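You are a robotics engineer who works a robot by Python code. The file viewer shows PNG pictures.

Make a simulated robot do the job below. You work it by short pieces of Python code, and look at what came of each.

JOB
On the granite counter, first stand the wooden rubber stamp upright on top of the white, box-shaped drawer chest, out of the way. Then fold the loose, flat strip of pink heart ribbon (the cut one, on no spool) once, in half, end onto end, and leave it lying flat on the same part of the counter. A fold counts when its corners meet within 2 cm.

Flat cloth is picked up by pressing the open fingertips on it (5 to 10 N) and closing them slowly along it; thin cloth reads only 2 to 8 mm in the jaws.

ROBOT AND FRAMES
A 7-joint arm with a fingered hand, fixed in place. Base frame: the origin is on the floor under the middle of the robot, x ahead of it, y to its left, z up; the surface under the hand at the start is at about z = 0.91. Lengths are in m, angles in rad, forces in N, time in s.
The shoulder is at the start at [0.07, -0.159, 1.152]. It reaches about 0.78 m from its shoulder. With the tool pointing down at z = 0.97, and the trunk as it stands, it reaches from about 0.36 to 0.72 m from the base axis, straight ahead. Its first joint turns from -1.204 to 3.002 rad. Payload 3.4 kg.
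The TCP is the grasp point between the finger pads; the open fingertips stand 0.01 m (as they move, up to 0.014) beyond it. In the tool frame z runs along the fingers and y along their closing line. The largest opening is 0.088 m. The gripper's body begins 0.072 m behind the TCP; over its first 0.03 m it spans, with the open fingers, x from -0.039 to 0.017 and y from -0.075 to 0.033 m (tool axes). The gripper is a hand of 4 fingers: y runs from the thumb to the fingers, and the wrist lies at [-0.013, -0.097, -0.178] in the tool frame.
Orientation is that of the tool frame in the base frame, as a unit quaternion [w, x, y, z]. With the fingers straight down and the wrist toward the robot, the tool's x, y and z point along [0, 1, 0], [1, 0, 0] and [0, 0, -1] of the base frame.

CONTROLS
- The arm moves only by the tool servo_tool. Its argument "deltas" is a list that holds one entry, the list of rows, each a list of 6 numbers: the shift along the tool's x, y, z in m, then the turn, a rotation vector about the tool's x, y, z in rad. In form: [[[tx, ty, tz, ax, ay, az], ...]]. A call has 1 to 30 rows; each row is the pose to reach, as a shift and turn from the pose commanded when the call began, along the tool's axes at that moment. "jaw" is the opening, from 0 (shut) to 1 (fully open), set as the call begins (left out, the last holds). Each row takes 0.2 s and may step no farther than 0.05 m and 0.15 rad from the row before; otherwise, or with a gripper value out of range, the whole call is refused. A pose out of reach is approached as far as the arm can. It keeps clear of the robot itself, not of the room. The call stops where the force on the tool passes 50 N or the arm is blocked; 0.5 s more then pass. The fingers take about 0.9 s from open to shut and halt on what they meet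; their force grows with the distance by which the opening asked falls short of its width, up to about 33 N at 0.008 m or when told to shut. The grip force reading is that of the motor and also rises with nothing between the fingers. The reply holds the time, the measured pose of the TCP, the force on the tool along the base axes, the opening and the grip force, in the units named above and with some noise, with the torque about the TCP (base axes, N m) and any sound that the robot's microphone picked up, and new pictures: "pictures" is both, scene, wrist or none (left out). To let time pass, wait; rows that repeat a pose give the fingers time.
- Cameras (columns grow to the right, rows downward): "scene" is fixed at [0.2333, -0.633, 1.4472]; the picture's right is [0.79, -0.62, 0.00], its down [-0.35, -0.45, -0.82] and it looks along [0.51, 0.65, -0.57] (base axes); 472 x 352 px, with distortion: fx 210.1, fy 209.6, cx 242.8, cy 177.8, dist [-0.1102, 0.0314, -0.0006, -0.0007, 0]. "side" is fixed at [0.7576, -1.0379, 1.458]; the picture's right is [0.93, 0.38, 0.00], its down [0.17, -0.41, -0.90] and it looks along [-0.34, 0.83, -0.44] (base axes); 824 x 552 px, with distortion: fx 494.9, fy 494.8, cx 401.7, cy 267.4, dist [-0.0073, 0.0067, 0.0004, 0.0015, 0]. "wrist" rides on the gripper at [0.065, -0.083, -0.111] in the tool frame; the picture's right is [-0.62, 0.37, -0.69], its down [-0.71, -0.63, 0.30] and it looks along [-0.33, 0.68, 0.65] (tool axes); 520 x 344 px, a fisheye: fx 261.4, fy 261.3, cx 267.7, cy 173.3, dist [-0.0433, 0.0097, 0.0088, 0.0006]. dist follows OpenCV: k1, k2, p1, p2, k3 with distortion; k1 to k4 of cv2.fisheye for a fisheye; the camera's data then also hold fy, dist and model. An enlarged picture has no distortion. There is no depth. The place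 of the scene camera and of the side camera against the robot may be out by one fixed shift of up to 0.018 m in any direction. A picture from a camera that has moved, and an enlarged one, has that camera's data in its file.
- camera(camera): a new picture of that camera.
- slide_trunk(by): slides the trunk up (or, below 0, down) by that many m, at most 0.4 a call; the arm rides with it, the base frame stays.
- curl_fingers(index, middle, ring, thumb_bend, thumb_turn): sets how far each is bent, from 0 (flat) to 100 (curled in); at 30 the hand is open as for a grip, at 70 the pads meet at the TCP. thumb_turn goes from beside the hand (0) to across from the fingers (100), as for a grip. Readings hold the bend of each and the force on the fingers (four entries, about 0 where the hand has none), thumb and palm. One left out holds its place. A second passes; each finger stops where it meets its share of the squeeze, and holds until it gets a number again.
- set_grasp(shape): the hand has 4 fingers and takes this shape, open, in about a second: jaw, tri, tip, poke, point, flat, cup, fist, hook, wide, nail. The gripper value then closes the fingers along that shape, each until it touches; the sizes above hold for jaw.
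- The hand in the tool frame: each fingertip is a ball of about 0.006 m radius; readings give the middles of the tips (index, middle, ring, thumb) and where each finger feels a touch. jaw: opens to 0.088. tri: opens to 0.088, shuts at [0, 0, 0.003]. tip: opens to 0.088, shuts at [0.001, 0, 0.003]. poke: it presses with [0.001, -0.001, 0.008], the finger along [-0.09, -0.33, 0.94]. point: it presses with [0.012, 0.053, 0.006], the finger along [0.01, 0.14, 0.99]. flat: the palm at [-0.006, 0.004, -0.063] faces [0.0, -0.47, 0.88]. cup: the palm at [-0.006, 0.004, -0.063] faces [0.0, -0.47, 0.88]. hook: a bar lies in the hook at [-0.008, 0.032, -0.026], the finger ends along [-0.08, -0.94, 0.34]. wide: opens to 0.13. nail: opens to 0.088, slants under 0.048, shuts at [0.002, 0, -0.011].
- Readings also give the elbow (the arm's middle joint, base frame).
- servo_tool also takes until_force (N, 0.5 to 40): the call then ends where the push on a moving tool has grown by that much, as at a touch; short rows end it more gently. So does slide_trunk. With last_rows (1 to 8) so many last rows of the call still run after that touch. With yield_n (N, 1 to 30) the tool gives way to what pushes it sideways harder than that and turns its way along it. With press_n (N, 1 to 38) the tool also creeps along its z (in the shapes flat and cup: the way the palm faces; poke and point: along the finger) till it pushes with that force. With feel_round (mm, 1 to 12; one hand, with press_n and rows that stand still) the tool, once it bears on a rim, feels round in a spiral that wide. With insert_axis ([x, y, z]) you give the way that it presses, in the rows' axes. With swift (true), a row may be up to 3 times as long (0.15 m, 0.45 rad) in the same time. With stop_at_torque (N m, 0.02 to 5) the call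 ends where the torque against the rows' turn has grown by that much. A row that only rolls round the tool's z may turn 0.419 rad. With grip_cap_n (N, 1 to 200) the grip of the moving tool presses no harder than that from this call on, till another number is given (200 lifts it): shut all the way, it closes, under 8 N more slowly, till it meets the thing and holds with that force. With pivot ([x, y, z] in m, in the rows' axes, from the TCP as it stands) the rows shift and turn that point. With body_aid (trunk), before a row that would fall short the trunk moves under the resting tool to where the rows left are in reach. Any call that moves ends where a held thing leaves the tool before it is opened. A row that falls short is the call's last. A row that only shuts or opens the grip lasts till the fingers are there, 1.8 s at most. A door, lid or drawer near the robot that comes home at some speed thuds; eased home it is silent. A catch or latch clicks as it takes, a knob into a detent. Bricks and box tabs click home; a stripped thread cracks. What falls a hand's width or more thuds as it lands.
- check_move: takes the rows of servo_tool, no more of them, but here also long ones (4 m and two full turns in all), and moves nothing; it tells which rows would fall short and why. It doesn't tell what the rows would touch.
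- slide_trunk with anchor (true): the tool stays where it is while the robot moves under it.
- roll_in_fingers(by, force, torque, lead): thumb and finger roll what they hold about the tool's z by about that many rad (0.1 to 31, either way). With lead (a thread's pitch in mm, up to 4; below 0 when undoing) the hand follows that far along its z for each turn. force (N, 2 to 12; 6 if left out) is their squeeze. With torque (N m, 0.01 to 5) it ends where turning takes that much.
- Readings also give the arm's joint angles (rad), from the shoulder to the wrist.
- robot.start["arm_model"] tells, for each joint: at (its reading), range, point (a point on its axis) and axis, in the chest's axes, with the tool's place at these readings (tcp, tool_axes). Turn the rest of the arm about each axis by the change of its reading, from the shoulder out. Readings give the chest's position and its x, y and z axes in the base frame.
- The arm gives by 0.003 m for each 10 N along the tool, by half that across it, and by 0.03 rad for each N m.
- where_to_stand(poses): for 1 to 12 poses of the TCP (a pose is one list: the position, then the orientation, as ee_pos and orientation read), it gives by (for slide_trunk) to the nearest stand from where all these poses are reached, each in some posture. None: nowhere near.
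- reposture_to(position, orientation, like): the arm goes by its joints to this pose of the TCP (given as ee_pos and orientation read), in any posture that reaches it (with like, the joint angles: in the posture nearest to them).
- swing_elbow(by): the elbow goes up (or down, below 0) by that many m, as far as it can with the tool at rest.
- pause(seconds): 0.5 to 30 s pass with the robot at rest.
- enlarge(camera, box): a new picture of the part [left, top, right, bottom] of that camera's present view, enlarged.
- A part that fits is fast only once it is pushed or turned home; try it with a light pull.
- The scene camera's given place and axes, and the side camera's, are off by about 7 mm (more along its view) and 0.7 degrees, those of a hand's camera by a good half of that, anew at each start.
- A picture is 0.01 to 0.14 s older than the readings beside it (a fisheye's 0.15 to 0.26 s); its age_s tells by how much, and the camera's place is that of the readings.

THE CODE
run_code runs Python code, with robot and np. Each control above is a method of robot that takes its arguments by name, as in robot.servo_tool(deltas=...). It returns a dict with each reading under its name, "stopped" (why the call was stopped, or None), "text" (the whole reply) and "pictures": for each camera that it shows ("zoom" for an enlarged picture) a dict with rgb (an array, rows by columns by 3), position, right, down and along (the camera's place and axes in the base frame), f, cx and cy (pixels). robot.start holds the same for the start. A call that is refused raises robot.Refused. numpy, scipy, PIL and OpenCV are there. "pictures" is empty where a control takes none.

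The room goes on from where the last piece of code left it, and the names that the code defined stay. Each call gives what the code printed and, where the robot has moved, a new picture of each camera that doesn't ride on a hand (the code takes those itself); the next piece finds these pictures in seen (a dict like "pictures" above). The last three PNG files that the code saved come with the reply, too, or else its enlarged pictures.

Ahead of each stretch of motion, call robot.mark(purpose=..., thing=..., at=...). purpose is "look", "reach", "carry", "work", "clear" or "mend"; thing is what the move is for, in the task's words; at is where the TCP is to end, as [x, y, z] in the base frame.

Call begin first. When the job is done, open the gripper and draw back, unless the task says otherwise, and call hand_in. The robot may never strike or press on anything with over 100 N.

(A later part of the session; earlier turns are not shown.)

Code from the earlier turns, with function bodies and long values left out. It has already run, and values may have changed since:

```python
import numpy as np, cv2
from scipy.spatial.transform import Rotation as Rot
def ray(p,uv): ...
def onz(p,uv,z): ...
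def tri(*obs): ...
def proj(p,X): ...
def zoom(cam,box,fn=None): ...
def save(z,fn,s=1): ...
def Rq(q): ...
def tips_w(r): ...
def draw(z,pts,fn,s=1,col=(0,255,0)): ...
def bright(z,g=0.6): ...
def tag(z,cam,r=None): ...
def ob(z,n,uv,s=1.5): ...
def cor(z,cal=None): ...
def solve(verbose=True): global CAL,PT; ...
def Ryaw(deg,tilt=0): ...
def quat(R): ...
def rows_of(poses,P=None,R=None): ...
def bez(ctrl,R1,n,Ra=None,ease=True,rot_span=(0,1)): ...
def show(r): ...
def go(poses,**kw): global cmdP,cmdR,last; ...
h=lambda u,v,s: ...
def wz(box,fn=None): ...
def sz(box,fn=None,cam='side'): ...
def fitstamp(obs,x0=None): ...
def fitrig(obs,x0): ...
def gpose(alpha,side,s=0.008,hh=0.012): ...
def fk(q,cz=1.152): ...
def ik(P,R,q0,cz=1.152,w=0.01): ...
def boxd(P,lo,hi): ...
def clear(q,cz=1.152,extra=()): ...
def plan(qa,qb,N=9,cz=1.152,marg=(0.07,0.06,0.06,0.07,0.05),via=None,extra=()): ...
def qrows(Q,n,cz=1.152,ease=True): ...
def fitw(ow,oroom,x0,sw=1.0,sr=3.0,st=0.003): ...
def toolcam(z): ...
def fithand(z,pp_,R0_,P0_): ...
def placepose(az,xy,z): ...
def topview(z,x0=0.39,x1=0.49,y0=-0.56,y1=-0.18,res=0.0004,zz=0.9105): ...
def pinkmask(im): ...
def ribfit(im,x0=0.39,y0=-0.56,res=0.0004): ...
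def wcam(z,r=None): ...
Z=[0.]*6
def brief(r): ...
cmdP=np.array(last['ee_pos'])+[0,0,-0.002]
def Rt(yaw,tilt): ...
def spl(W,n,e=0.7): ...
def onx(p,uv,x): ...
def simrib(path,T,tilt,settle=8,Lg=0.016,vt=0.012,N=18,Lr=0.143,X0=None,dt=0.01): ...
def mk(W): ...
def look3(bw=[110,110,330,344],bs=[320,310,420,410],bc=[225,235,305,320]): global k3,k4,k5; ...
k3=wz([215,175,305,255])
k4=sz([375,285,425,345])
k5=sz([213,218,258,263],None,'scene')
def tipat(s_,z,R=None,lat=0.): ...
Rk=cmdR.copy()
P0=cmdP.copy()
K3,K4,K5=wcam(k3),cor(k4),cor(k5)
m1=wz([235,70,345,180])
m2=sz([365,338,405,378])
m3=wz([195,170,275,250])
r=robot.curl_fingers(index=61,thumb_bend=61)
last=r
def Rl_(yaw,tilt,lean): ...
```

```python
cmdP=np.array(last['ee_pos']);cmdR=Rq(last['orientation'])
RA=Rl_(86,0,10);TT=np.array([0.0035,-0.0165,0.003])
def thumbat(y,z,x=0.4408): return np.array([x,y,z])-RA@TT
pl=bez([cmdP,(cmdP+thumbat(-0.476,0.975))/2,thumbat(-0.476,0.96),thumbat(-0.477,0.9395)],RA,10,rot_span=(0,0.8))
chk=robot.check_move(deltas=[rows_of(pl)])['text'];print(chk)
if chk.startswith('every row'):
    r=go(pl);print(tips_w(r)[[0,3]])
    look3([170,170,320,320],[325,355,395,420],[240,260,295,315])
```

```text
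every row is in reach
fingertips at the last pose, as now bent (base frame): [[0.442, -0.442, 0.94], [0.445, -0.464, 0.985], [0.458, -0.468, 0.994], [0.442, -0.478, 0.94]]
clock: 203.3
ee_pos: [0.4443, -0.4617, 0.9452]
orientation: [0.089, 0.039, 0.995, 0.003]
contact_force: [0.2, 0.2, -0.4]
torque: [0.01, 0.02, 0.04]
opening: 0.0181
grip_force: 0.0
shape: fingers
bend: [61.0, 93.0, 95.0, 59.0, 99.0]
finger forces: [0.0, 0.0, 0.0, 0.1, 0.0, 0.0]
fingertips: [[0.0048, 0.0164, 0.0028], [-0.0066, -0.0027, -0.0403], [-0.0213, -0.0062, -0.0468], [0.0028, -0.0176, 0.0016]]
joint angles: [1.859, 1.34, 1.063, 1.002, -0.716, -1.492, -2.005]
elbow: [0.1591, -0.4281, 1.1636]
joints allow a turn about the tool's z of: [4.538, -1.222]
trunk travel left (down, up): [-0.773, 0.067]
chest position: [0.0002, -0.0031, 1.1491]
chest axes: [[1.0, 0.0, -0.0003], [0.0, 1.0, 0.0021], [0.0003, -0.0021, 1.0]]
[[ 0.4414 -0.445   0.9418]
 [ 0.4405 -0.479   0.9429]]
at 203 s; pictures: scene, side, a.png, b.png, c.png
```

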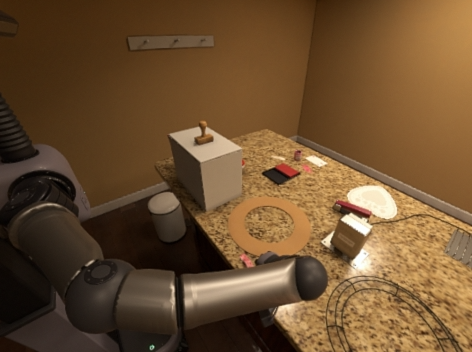

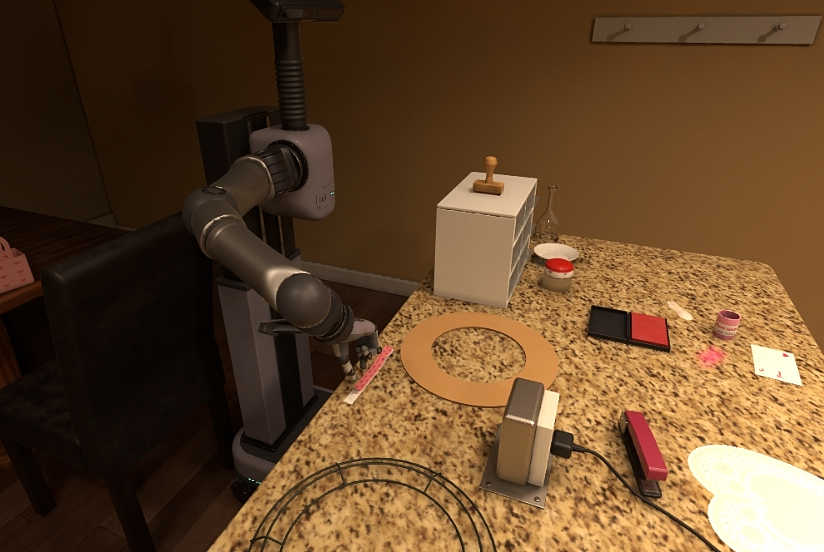

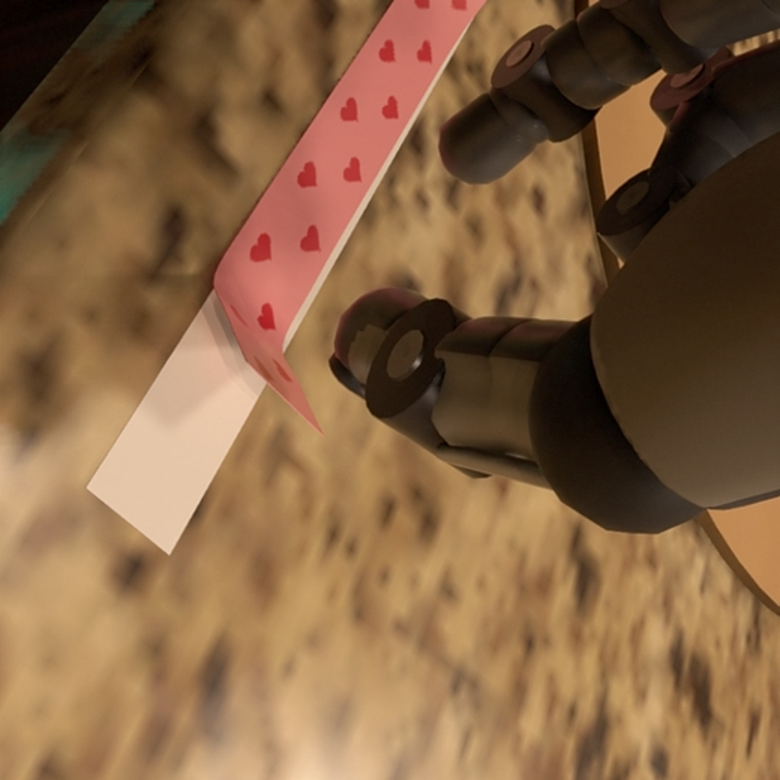

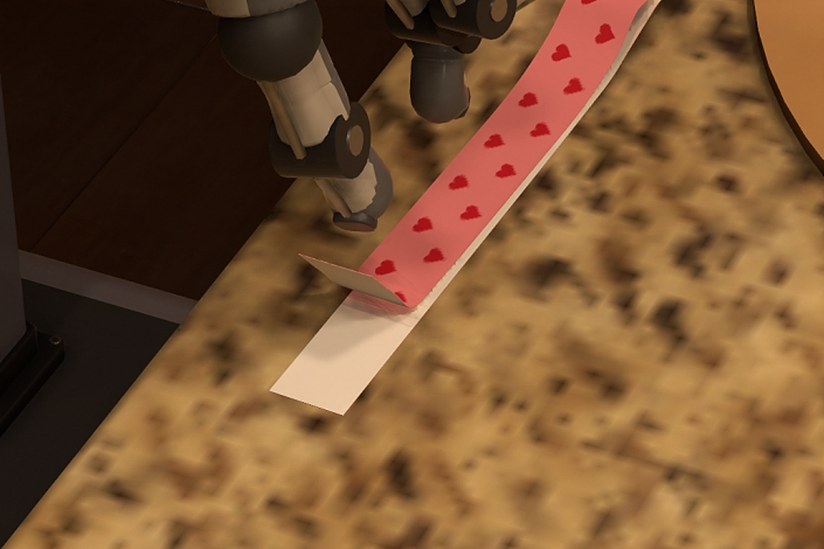

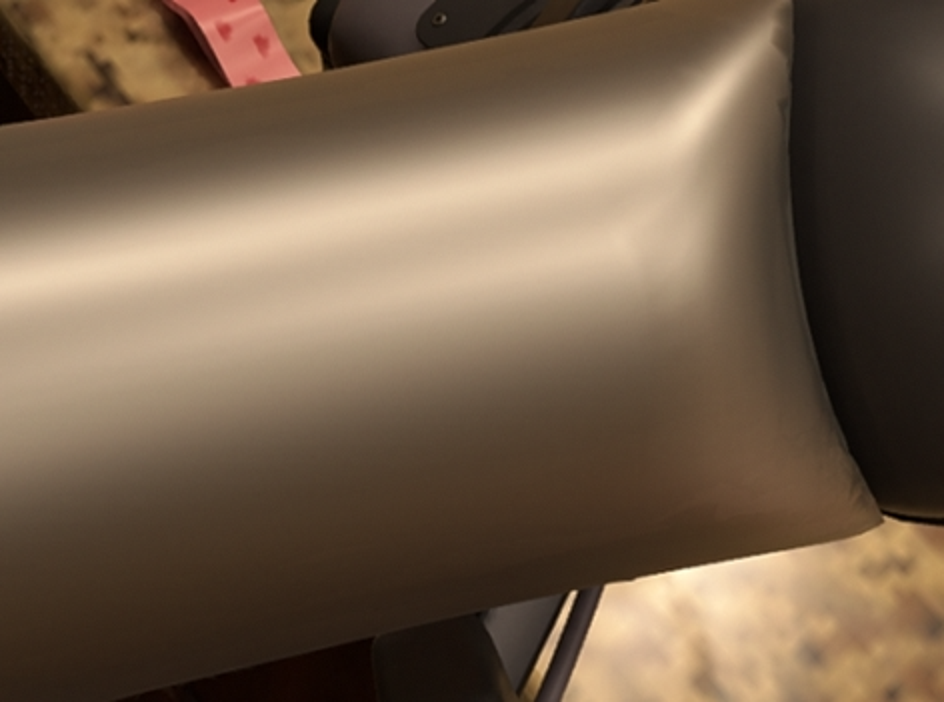

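```python
K3=wcam(k3);print([onz(K3,h(*uv,1.5),0.9105) for uv in[(87,488),(170,554),(215,285)]])
P0=cmdP.copy()
d=[(0.0015,-0.004),(0.002,-0.008),(0.0,-0.012),(-0.003,-0.016),(-0.0058,-0.0195),(-0.0075,-0.022),(-0.008,-0.0235),(-0.008,-0.025),(-0.008,-0.0262),(-0.008,-0.0274),(-0.008,-0.0286),(-0.008,-0.030),(-0.008,-0.031)]
r=go([(P0+[0.0004,a_,b_],RA) for a_,b_ in d],until_force=4);print(tips_w(r)[[0,3]])
look3([190,170,320,300],[325,360,390,420],[240,260,295,315])
```

```text
[array([ 0.4336, -0.5047,  0.9105]), array([ 0.4494, -0.5053,  0.9105]), array([ 0.4347, -0.4743,  0.9105])]
clock: 205.8
ee_pos: [0.4463, -0.4682, 0.9208]
orientation: [0.089, 0.039, 0.995, 0.002]
contact_force: [-1.0, -0.1, 1.6]
torque: [-0.03, 0.02, 0.0]
opening: 0.0178
grip_force: 0.6
shape: fingers
bend: [60.0, 93.0, 95.0, 64.0, 100.0]
finger forces: [0.0, 0.1, 0.1, 0.0, 1.4, 0.1]
fingertips: [[0.0055, 0.0169, 0.0034], [-0.0066, -0.0027, -0.0403], [-0.0213, -0.0062, -0.0468], [0.0006, -0.0155, 0.003]]
touch: [-, -, -, [0.0037, -0.019, 0.0114]]
joint angles: [1.785, 1.306, 1.04, 0.932, -0.654, -1.466, -2.084]
elbow: [0.1686, -0.4226, 1.1571]
joints allow a turn about the tool's z of: [4.538, -1.047]
trunk travel left (down, up): [-0.773, 0.067]
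chest position: [-0.0002, -0.003, 1.149]
chest axes: [[1.0, -0.0001, 0.0], [0.0001, 1.0, 0.002], [0.0, -0.002, 1.0]]
stopped in row 10: the force on the tool changed by as much as was asked; the commanded pose now lies on the row's line, as far along as the tool got
[[ 0.4428 -0.4509  0.9167]
 [ 0.445  -0.4836  0.9176]]
at 206 s; pictures: scene, side, a.png, b.png, c.png
```

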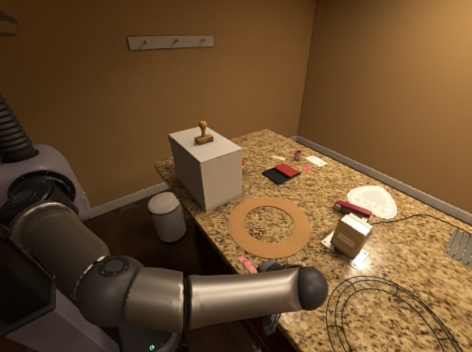

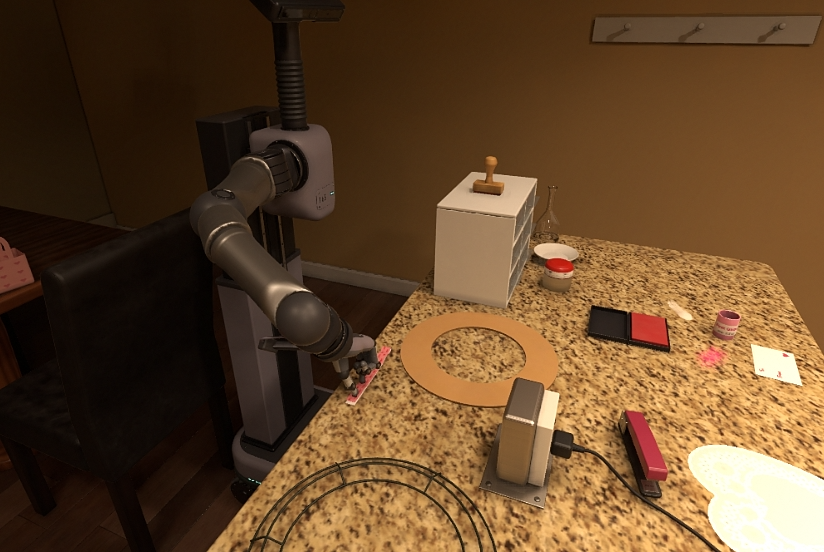

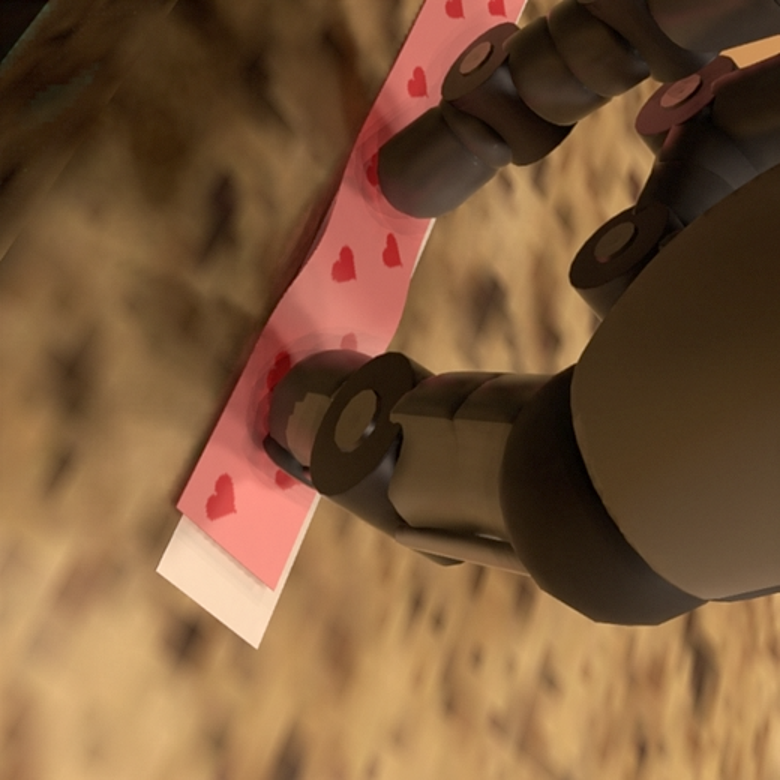

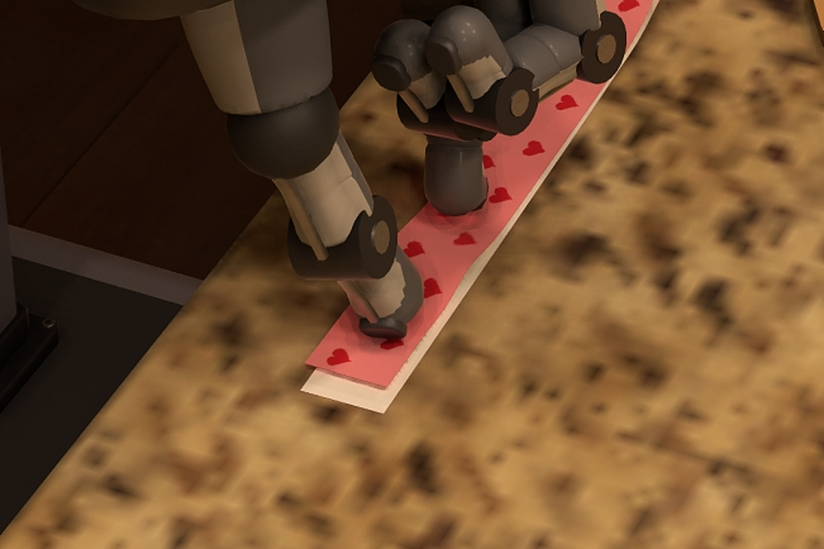

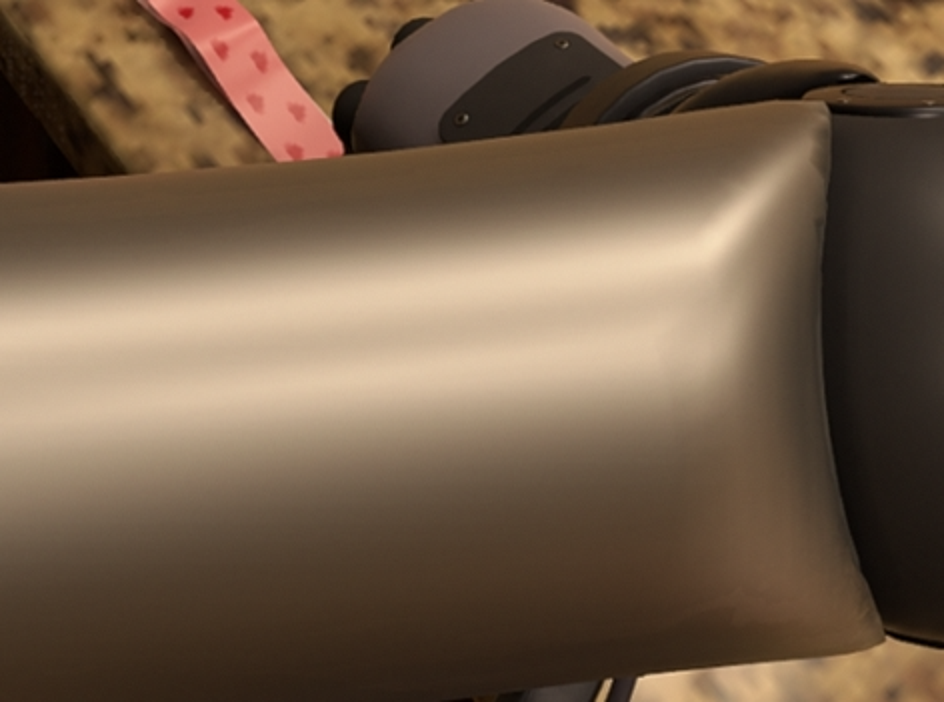

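```python
r=robot.servo_tool(deltas=[[Z]*3],press_n=4);last=r;brief(r)
r=robot.curl_fingers(index=64,thumb_bend=65);last=r;brief(r);print(r['bend'])
look3([200,175,310,285],[330,362,380,412],[240,260,295,315])
```

```text
{'stopped': None, 'clock': 207.3, 'ee_pos': [0.4461, -0.4687, 0.9204], 'contact_force': [-1.2, -0.6, 4.3], 'mean force': [0.29, 0.62, 3.22], 'opening': 0.0173, 'grip_force': 2.2, 'finger forces': [2.5, 0.0, 0.1, 0.1, 1.2, 0.0], 'fingertips': [[0.0034, 0.0157, 0.0032], [-0.0066, -0.0027, -0.0403], [-0.0213, -0.0062, -0.0468], [0.0021, -0.017, 0.003]], 'touch': [[0.0068, 0.0158, 0.0102], None, None, [0.0054, -0.0191, 0.0104]]}
{'stopped': None, 'clock': 208.6, 'ee_pos': [0.4462, -0.4679, 0.9205], 'contact_force': [-0.9, 0.8, 5.1], 'mean force': [-1.09, 0.94, 4.09], 'opening': 0.0136, 'grip_force': 2.0, 'finger forces': [3.2, 0.0, 0.0, 0.0, 0.0, 0.0], 'fingertips': [[0.005, 0.0162, 0.003], [-0.0066, -0.0027, -0.0403], [-0.0213, -0.0062, -0.0468], [0.0036, -0.0118, 0.0023]], 'touch': [[0.01, 0.0164, 0.0098], None, None, None]}
[60.0, 93.0, 95.0, 63.0, 100.0]
at 209 s; pictures: scene, side, a.png, b.png, c.png
```

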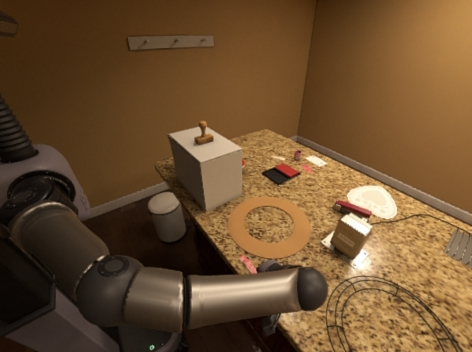

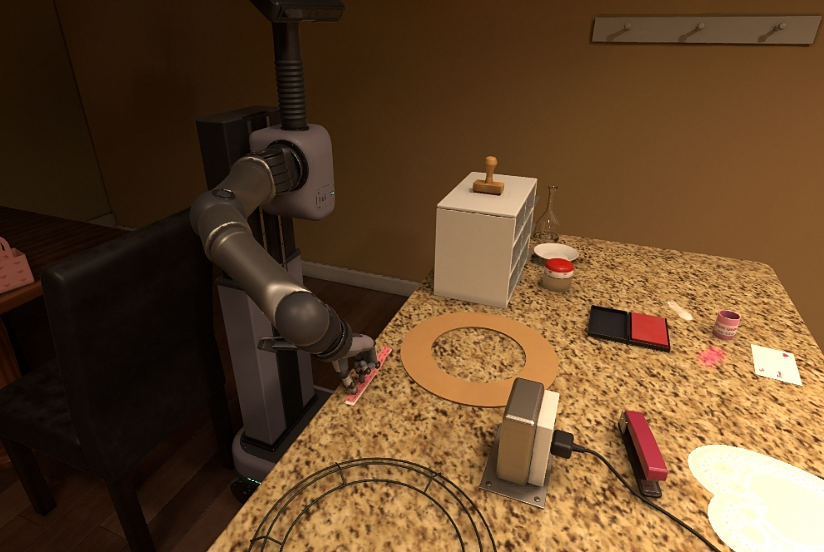

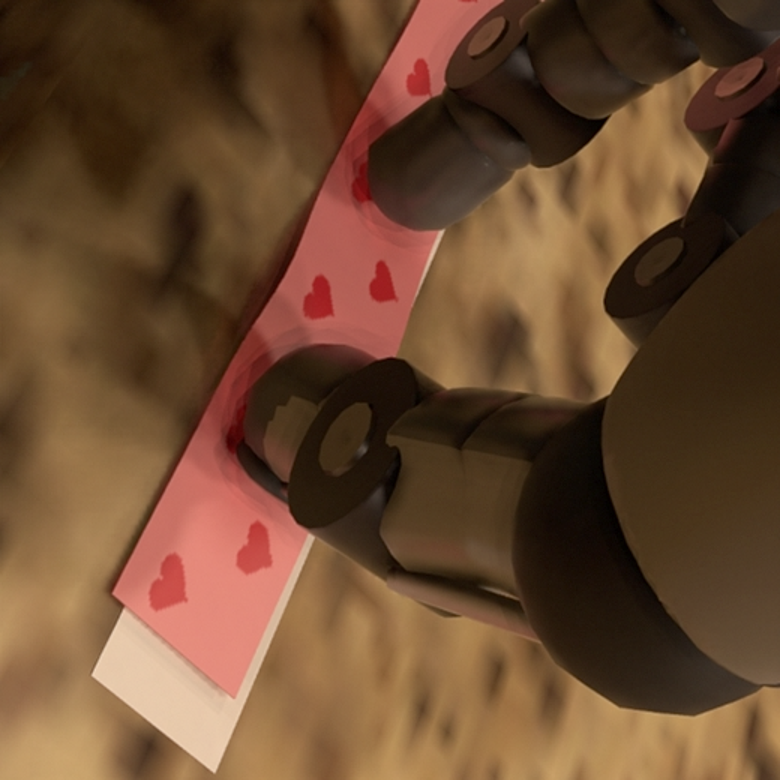

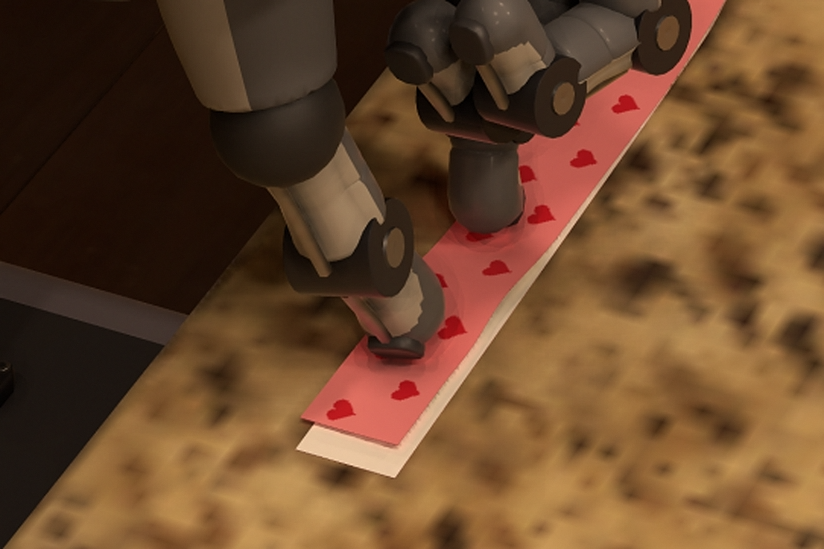

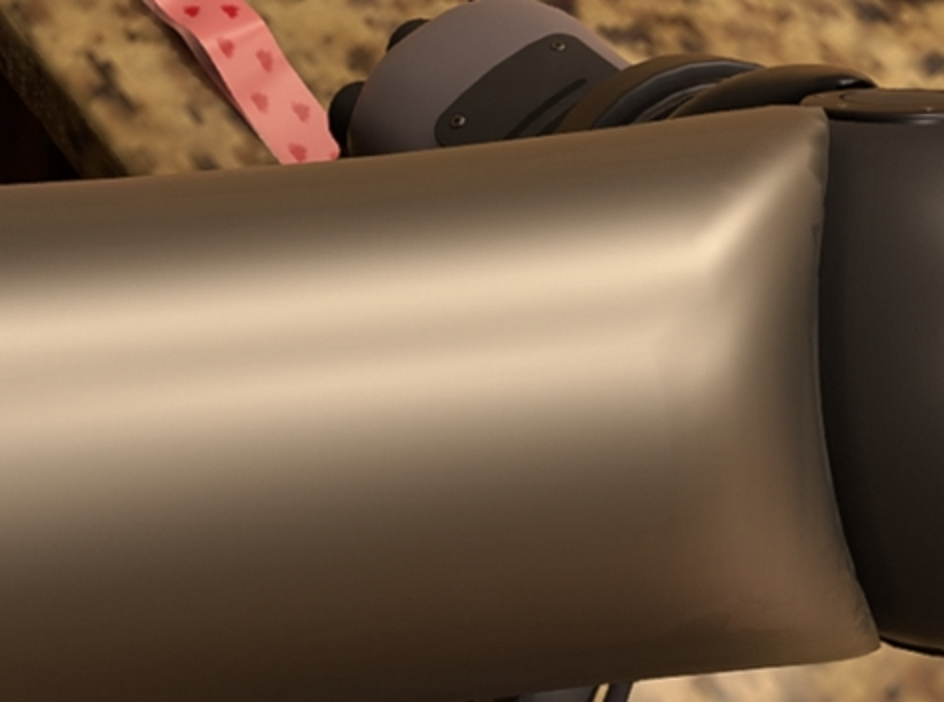

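```python
cmdP=np.array(last['ee_pos']);cmdR=RA.copy()
RB=Rot.from_euler('x',2.2,degrees=True).as_matrix()@RA;IT2=np.array([0.005,0.0162,0.003])
Pn=cmdP+RA@IT2-RB@IT2+[-0.0015,-0.002,0.0042]
r=go([(cmdP+[0,0,0.003],RA),(Pn,RB)],grip_cap_n=25)
r=robot.curl_fingers(index=60,thumb_bend=58);last=r;brief(r);print(r['bend'],tips_w(r)[[0,3]])
look3([200,175,310,285],[330,362,380,412],[240,260,295,315])
```

```text
clock: 209.9
ee_pos: [0.4455, -0.471, 0.9213]
orientation: [0.088, 0.036, 0.995, 0.021]
contact_force: [0.3, 0.2, 0.4]
torque: [-0.02, 0.0, 0.03]
opening: 0.0124
grip_force: 0.0
shape: fingers
bend: [62.0, 93.0, 95.0, 63.0, 100.0]
finger forces: [0.1, 0.0, 0.1, 0.0, 0.1, 0.0]
fingertips: [[0.0058, 0.0157, 0.0031], [-0.0066, -0.0027, -0.0403], [-0.0213, -0.0062, -0.0468], [0.0036, -0.0118, 0.0023]]
joint angles: [1.754, 1.278, 1.042, 0.86, -0.597, -1.513, -2.126]
elbow: [0.1741, -0.4203, 1.1563]
joints allow a turn about the tool's z of: [1.571, -1.047]
trunk travel left (down, up): [-0.773, 0.067]
chest position: [-0.0005, -0.0024, 1.1496]
chest axes: [[1.0, 0.0, -0.0004], [0.0, 1.0, 0.002], [0.0004, -0.002, 1.0]]
stopped in row 2: the held thing left the tool; the commanded pose is now the measured one
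{'stopped': None, 'clock': 210.8, 'ee_pos': [0.4455, -0.471, 0.9214], 'contact_force': [-0.9, 0.5, -0.4], 'mean force': [0.06, -0.1, 0.09], 'opening': 0.0227, 'grip_force': 0.1, 'finger forces': [0.0, 0.1, 0.0, 0.0, 0.0, 0.0], 'fingertips': [[0.006, 0.0168, 0.0026], [-0.0066, -0.0027, -0.0403], [-0.0213, -0.0062, -0.0468], [0.0019, -0.0208, 0.0018]], 'touch': None}
[60.0, 93.0, 95.0, 56.0, 100.0] [[ 0.4412 -0.4537  0.9186]
 [ 0.4425 -0.4915  0.9183]]
at 211 s; pictures: scene, side, a.png, b.png, c.png
```

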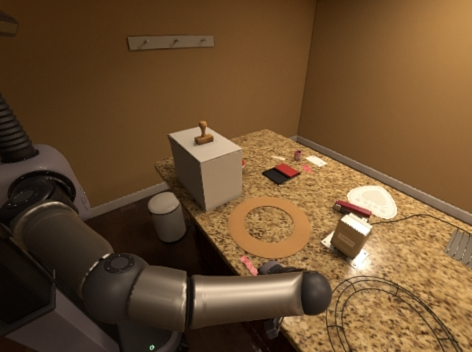

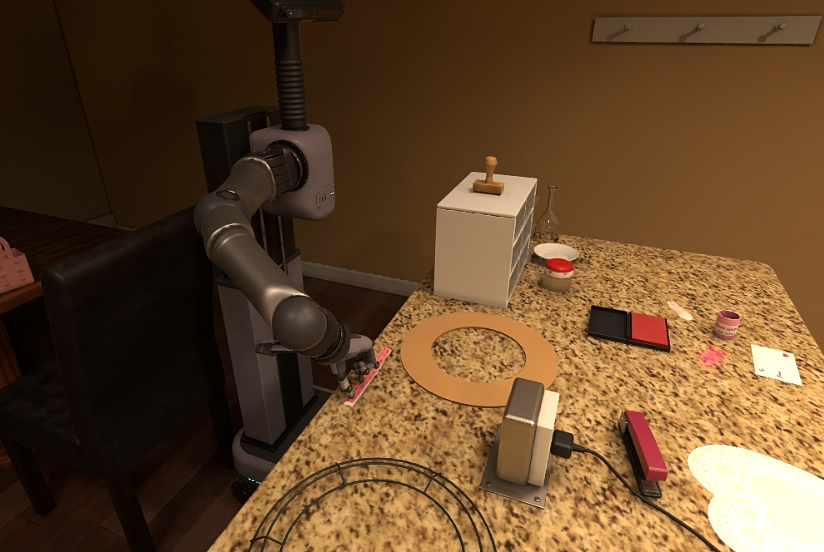

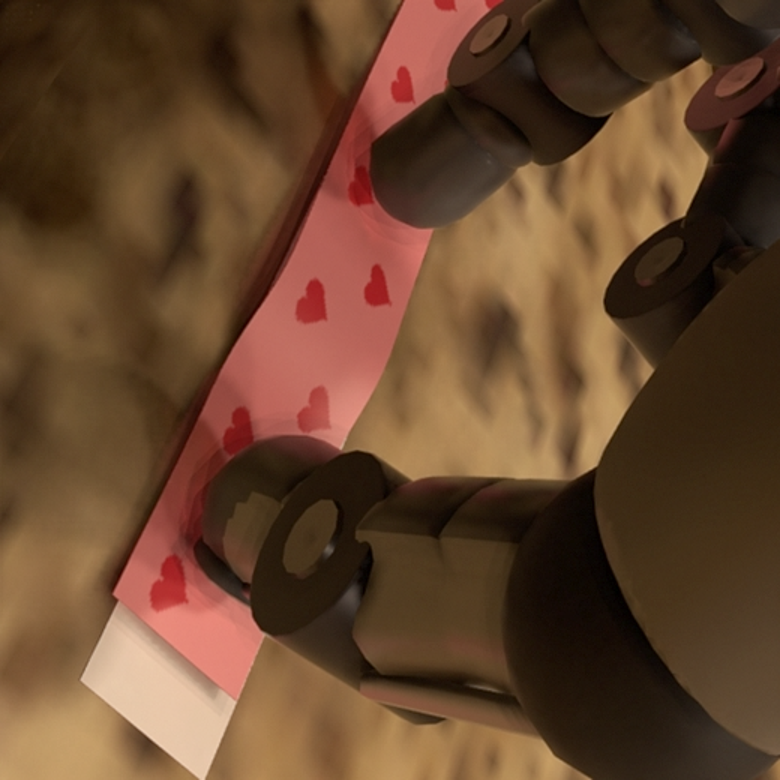

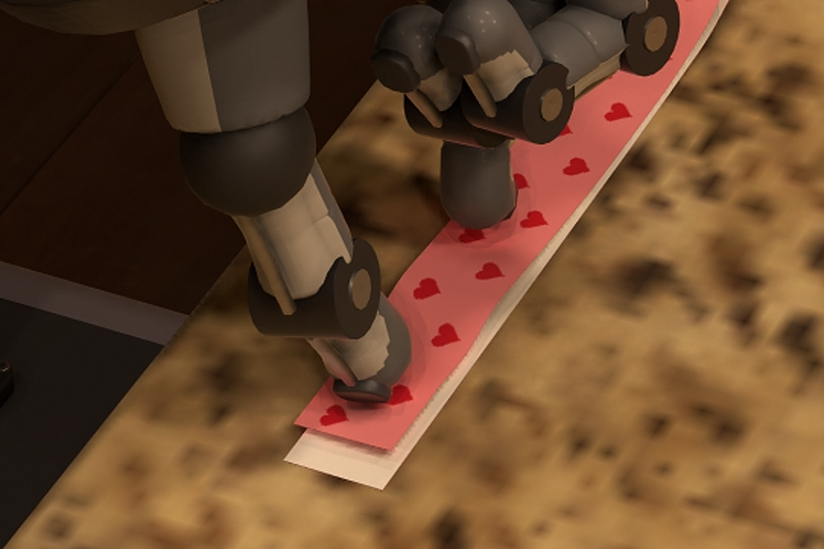

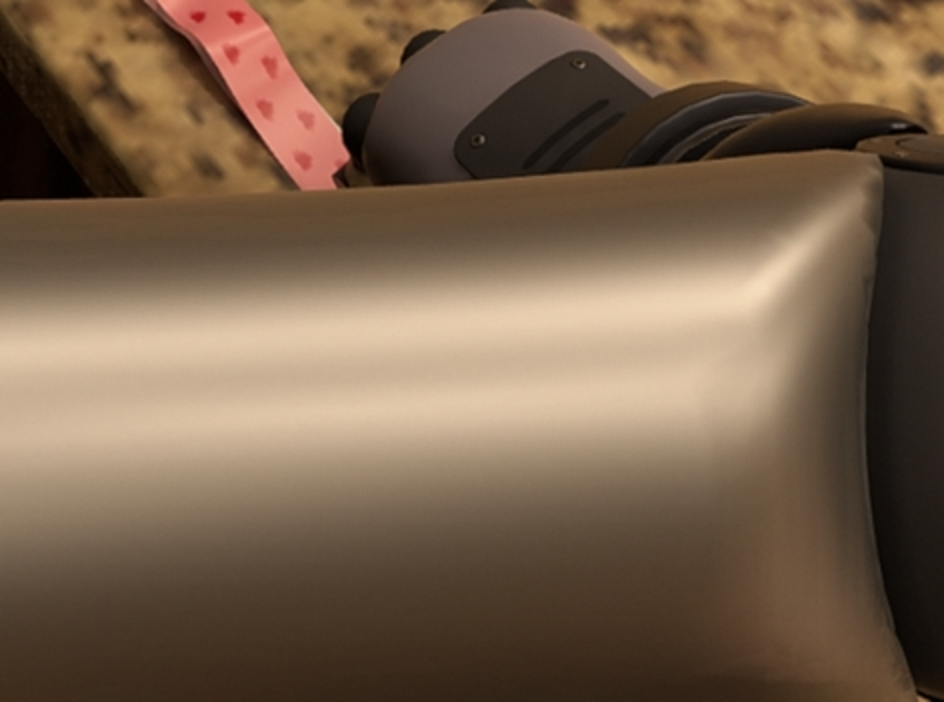

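```python
r=robot.servo_tool(deltas=[[Z]*4],press_n=5);last=r;brief(r)
r=robot.curl_fingers(index=66);last=r;brief(r);print(r['bend'])
look3([200,175,310,285],[330,362,380,412],[240,260,295,315])
```

```text
{'stopped': None, 'clock': 212.3, 'ee_pos': [0.445, -0.4707, 0.9213], 'contact_force': [-2.1, -0.5, 4.9], 'mean force': [-1.2, -0.01, 4.93], 'opening': 0.0232, 'grip_force': 2.1, 'finger forces': [0.0, 0.0, 0.0, 0.0, 4.1, 0.0], 'fingertips': [[0.006, 0.0168, 0.0026], [-0.0066, -0.0027, -0.0403], [-0.0213, -0.0062, -0.0468], [0.0014, -0.0208, 0.0019]], 'touch': [None, None, None, [0.0039, -0.0245, 0.0102]]}
{'stopped': None, 'clock': 213.9, 'ee_pos': [0.4445, -0.4694, 0.9204], 'contact_force': [-0.6, 0.6, 5.8], 'mean force': [-0.28, -0.82, 5.99], 'opening': 0.0147, 'grip_force': 2.4, 'finger forces': [0.4, 0.0, 0.1, 0.0, 3.9, 0.2], 'fingertips': [[0.005, 0.0089, 0.0034], [-0.0066, -0.0027, -0.0403], [-0.0213, -0.0062, -0.0468], [0.0023, -0.0208, 0.0009]], 'touch': [[0.0094, 0.0094, 0.0098], None, None, [0.0056, -0.0233, 0.0083]]}
[68.0, 93.0, 95.0, 55.0, 100.0]
at 214 s; pictures: scene, side, a.png, b.png, c.png
```

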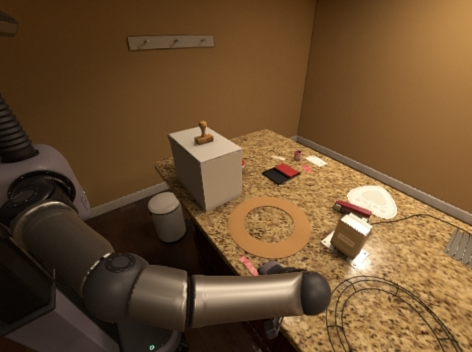

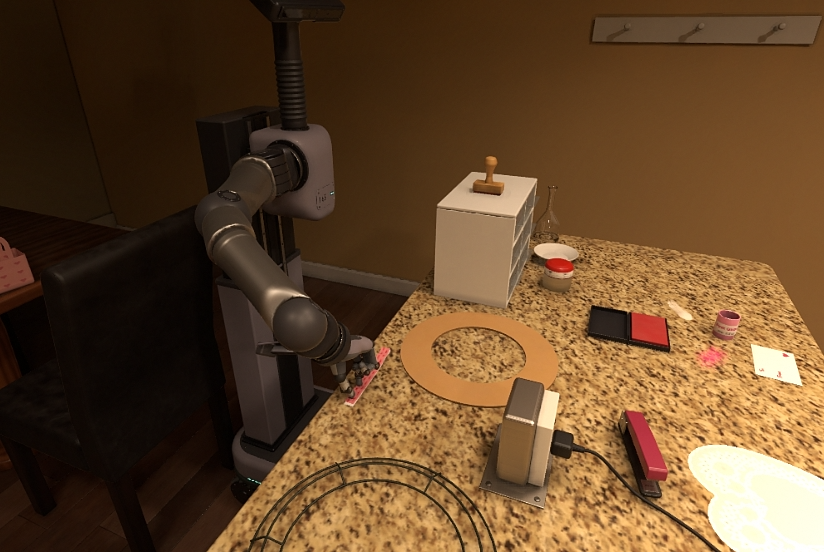

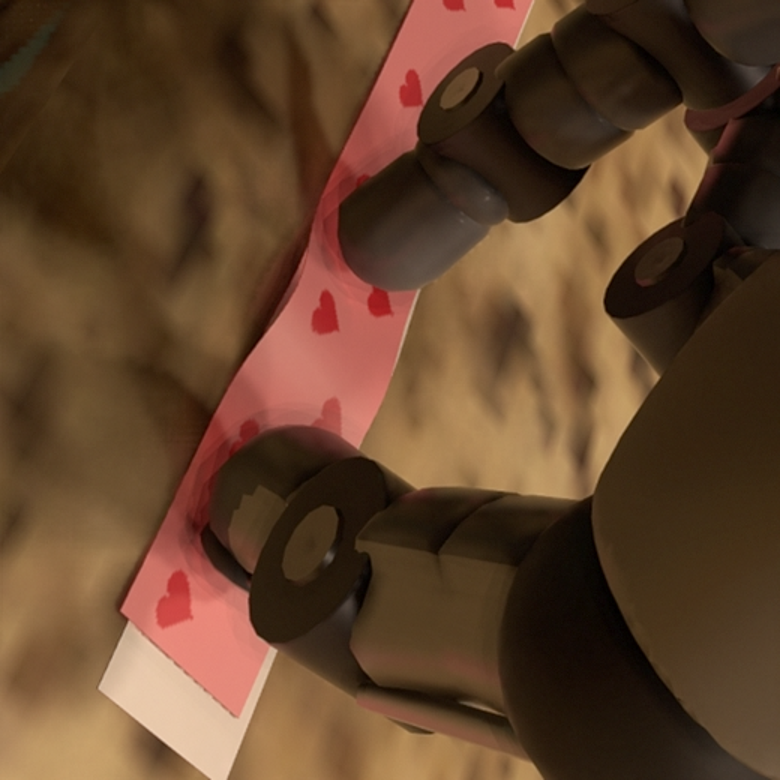

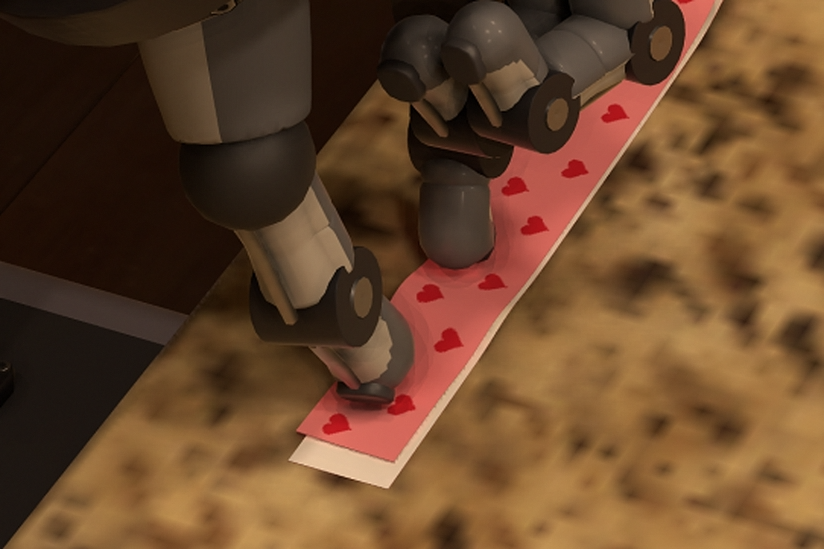

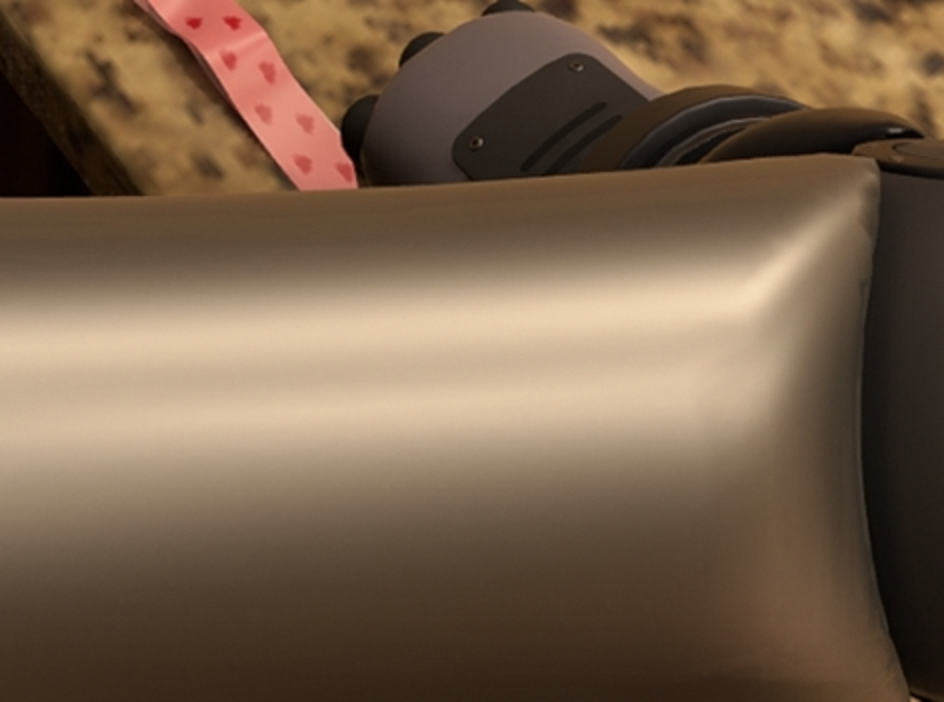

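```python
r=robot.servo_tool(deltas=[[[0,0,0,0.007*k,0,0] for k in(1,2,2,2)]] if (Rq(last['orientation'])[:,0]@[1,0,0])<0 else None,press_n=8);last=r;brief(r);print(r['orientation'])
```

```text
{'stopped': None, 'clock': 215.9, 'ee_pos': [0.4466, -0.4701, 0.92], 'contact_force': [0.2, 0.0, 5.9], 'mean force': [-0.36, -0.82, 6.36], 'opening': 0.0, 'grip_force': 2.5, 'finger forces': [4.6, 0.0, 0.0, 0.0, 0.1, 0.0], 'fingertips': [[0.0054, 0.0078, 0.0028], [-0.0066, -0.0027, -0.0403], [-0.0213, -0.0062, -0.0468], [0.004, -0.0061, -0.0006]], 'touch': [[0.0094, 0.009, 0.009], None, None, None]}
[0.088, 0.036, 0.995, 0.014]
at 216 s; pictures: scene, side
```

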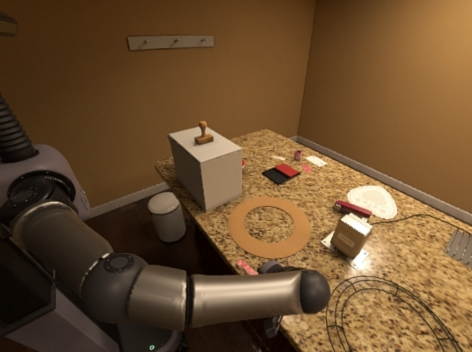

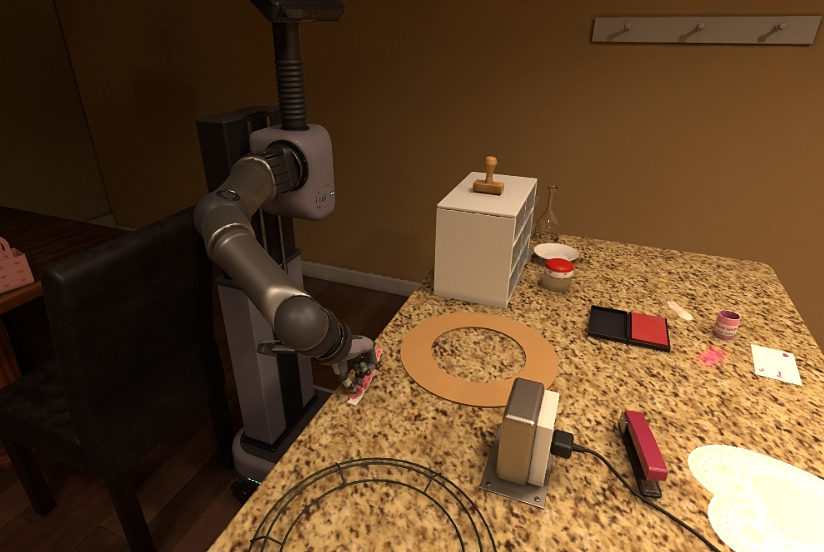

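```python
look3([200,165,320,285],[325,335,405,415],[225,245,285,300])
```

```text
at 216 s; pictures: a.png, b.png, c.png
```

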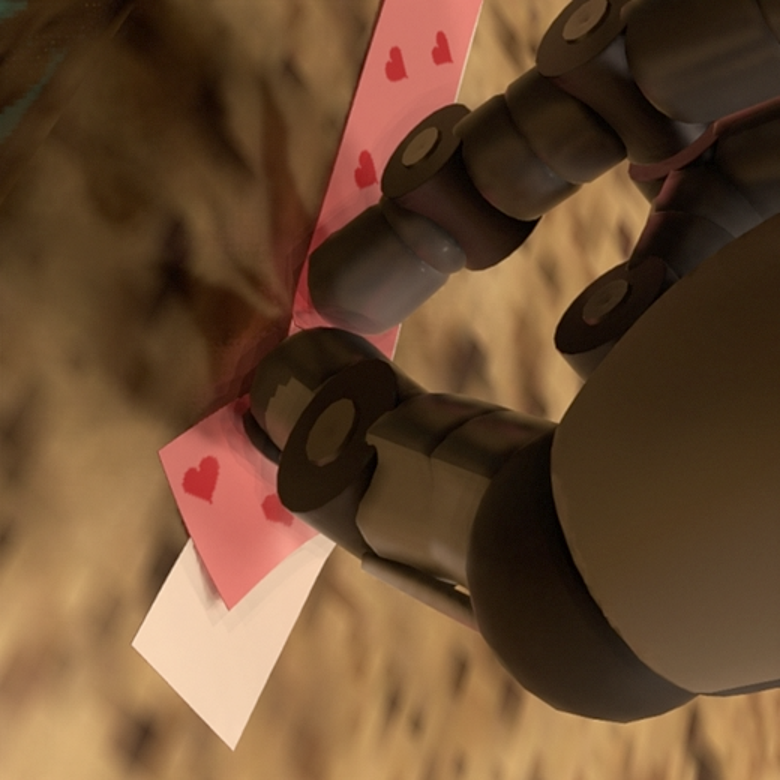

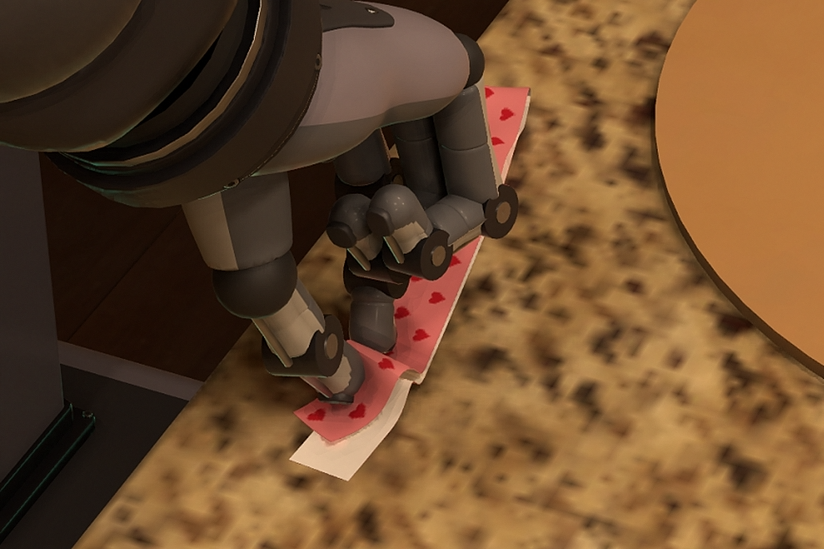

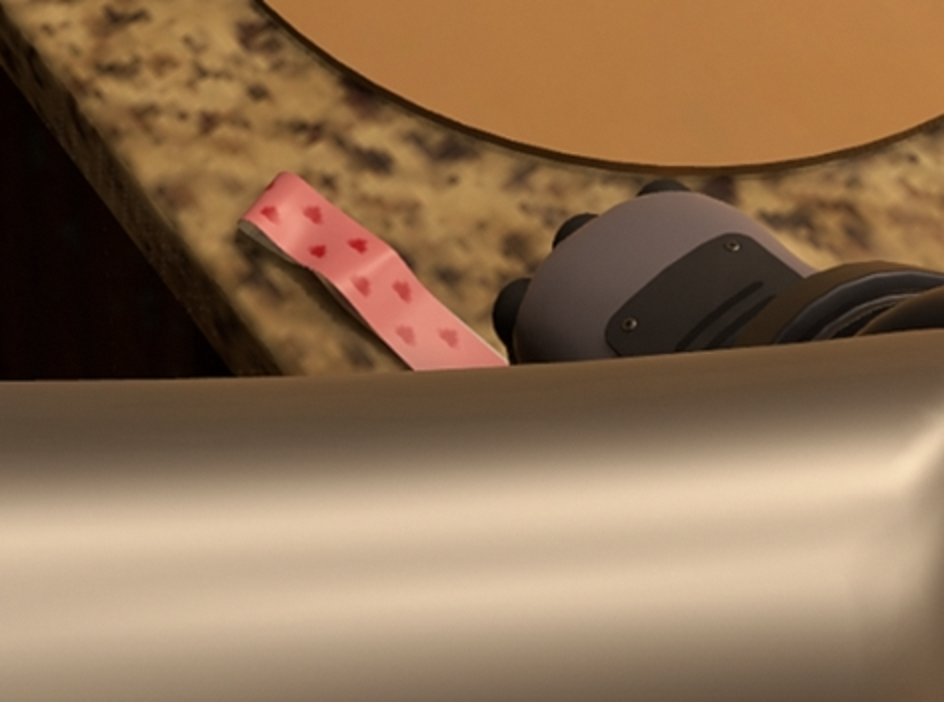

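```python
r=robot.servo_tool(deltas=[[[0,0,-0.0012,0,0,0]]]);last=r;brief(r)
r=robot.curl_fingers(index=67,thumb_bend=57);last=r;brief(r);print(r['bend'])
look3([200,165,320,285],[325,335,405,415],[225,245,285,300])
```

```text
{'stopped': None, 'clock': 217.0, 'ee_pos': [0.4458, -0.4703, 0.9202], 'contact_force': [-0.3, -1.0, 6.0], 'mean force': None, 'opening': 0.0246, 'grip_force': 2.7, 'finger forces': [0.0, 0.0, 0.0, 0.0, 5.1, 0.0], 'fingertips': [[0.0057, 0.0096, 0.0035], [-0.0066, -0.0027, -0.0403], [-0.0213, -0.0062, -0.0468], [-0.0013, -0.0284, 0.003]], 'touch': [None, None, None, [0.002, -0.0327, 0.0102]]}
{'stopped': None, 'clock': 218.8, 'ee_pos': [0.4454, -0.4702, 0.9206], 'contact_force': [-0.8, 0.1, 4.3], 'mean force': [-0.34, 0.78, 3.62], 'opening': 0.0171, 'grip_force': 1.9, 'finger forces': [0.0, 0.1, 0.0, 0.0, 4.2, 0.0], 'fingertips': [[0.0047, 0.008, 0.0023], [-0.0066, -0.0027, -0.0403], [-0.0213, -0.0062, -0.0468], [-0.0005, -0.0239, 0.0032]], 'touch': [None, None, None, [0.0032, -0.0274, 0.0105]]}
[69.0, 93.0, 95.0, 56.0, 100.0]
at 219 s; pictures: scene, side, a.png, b.png, c.png
```

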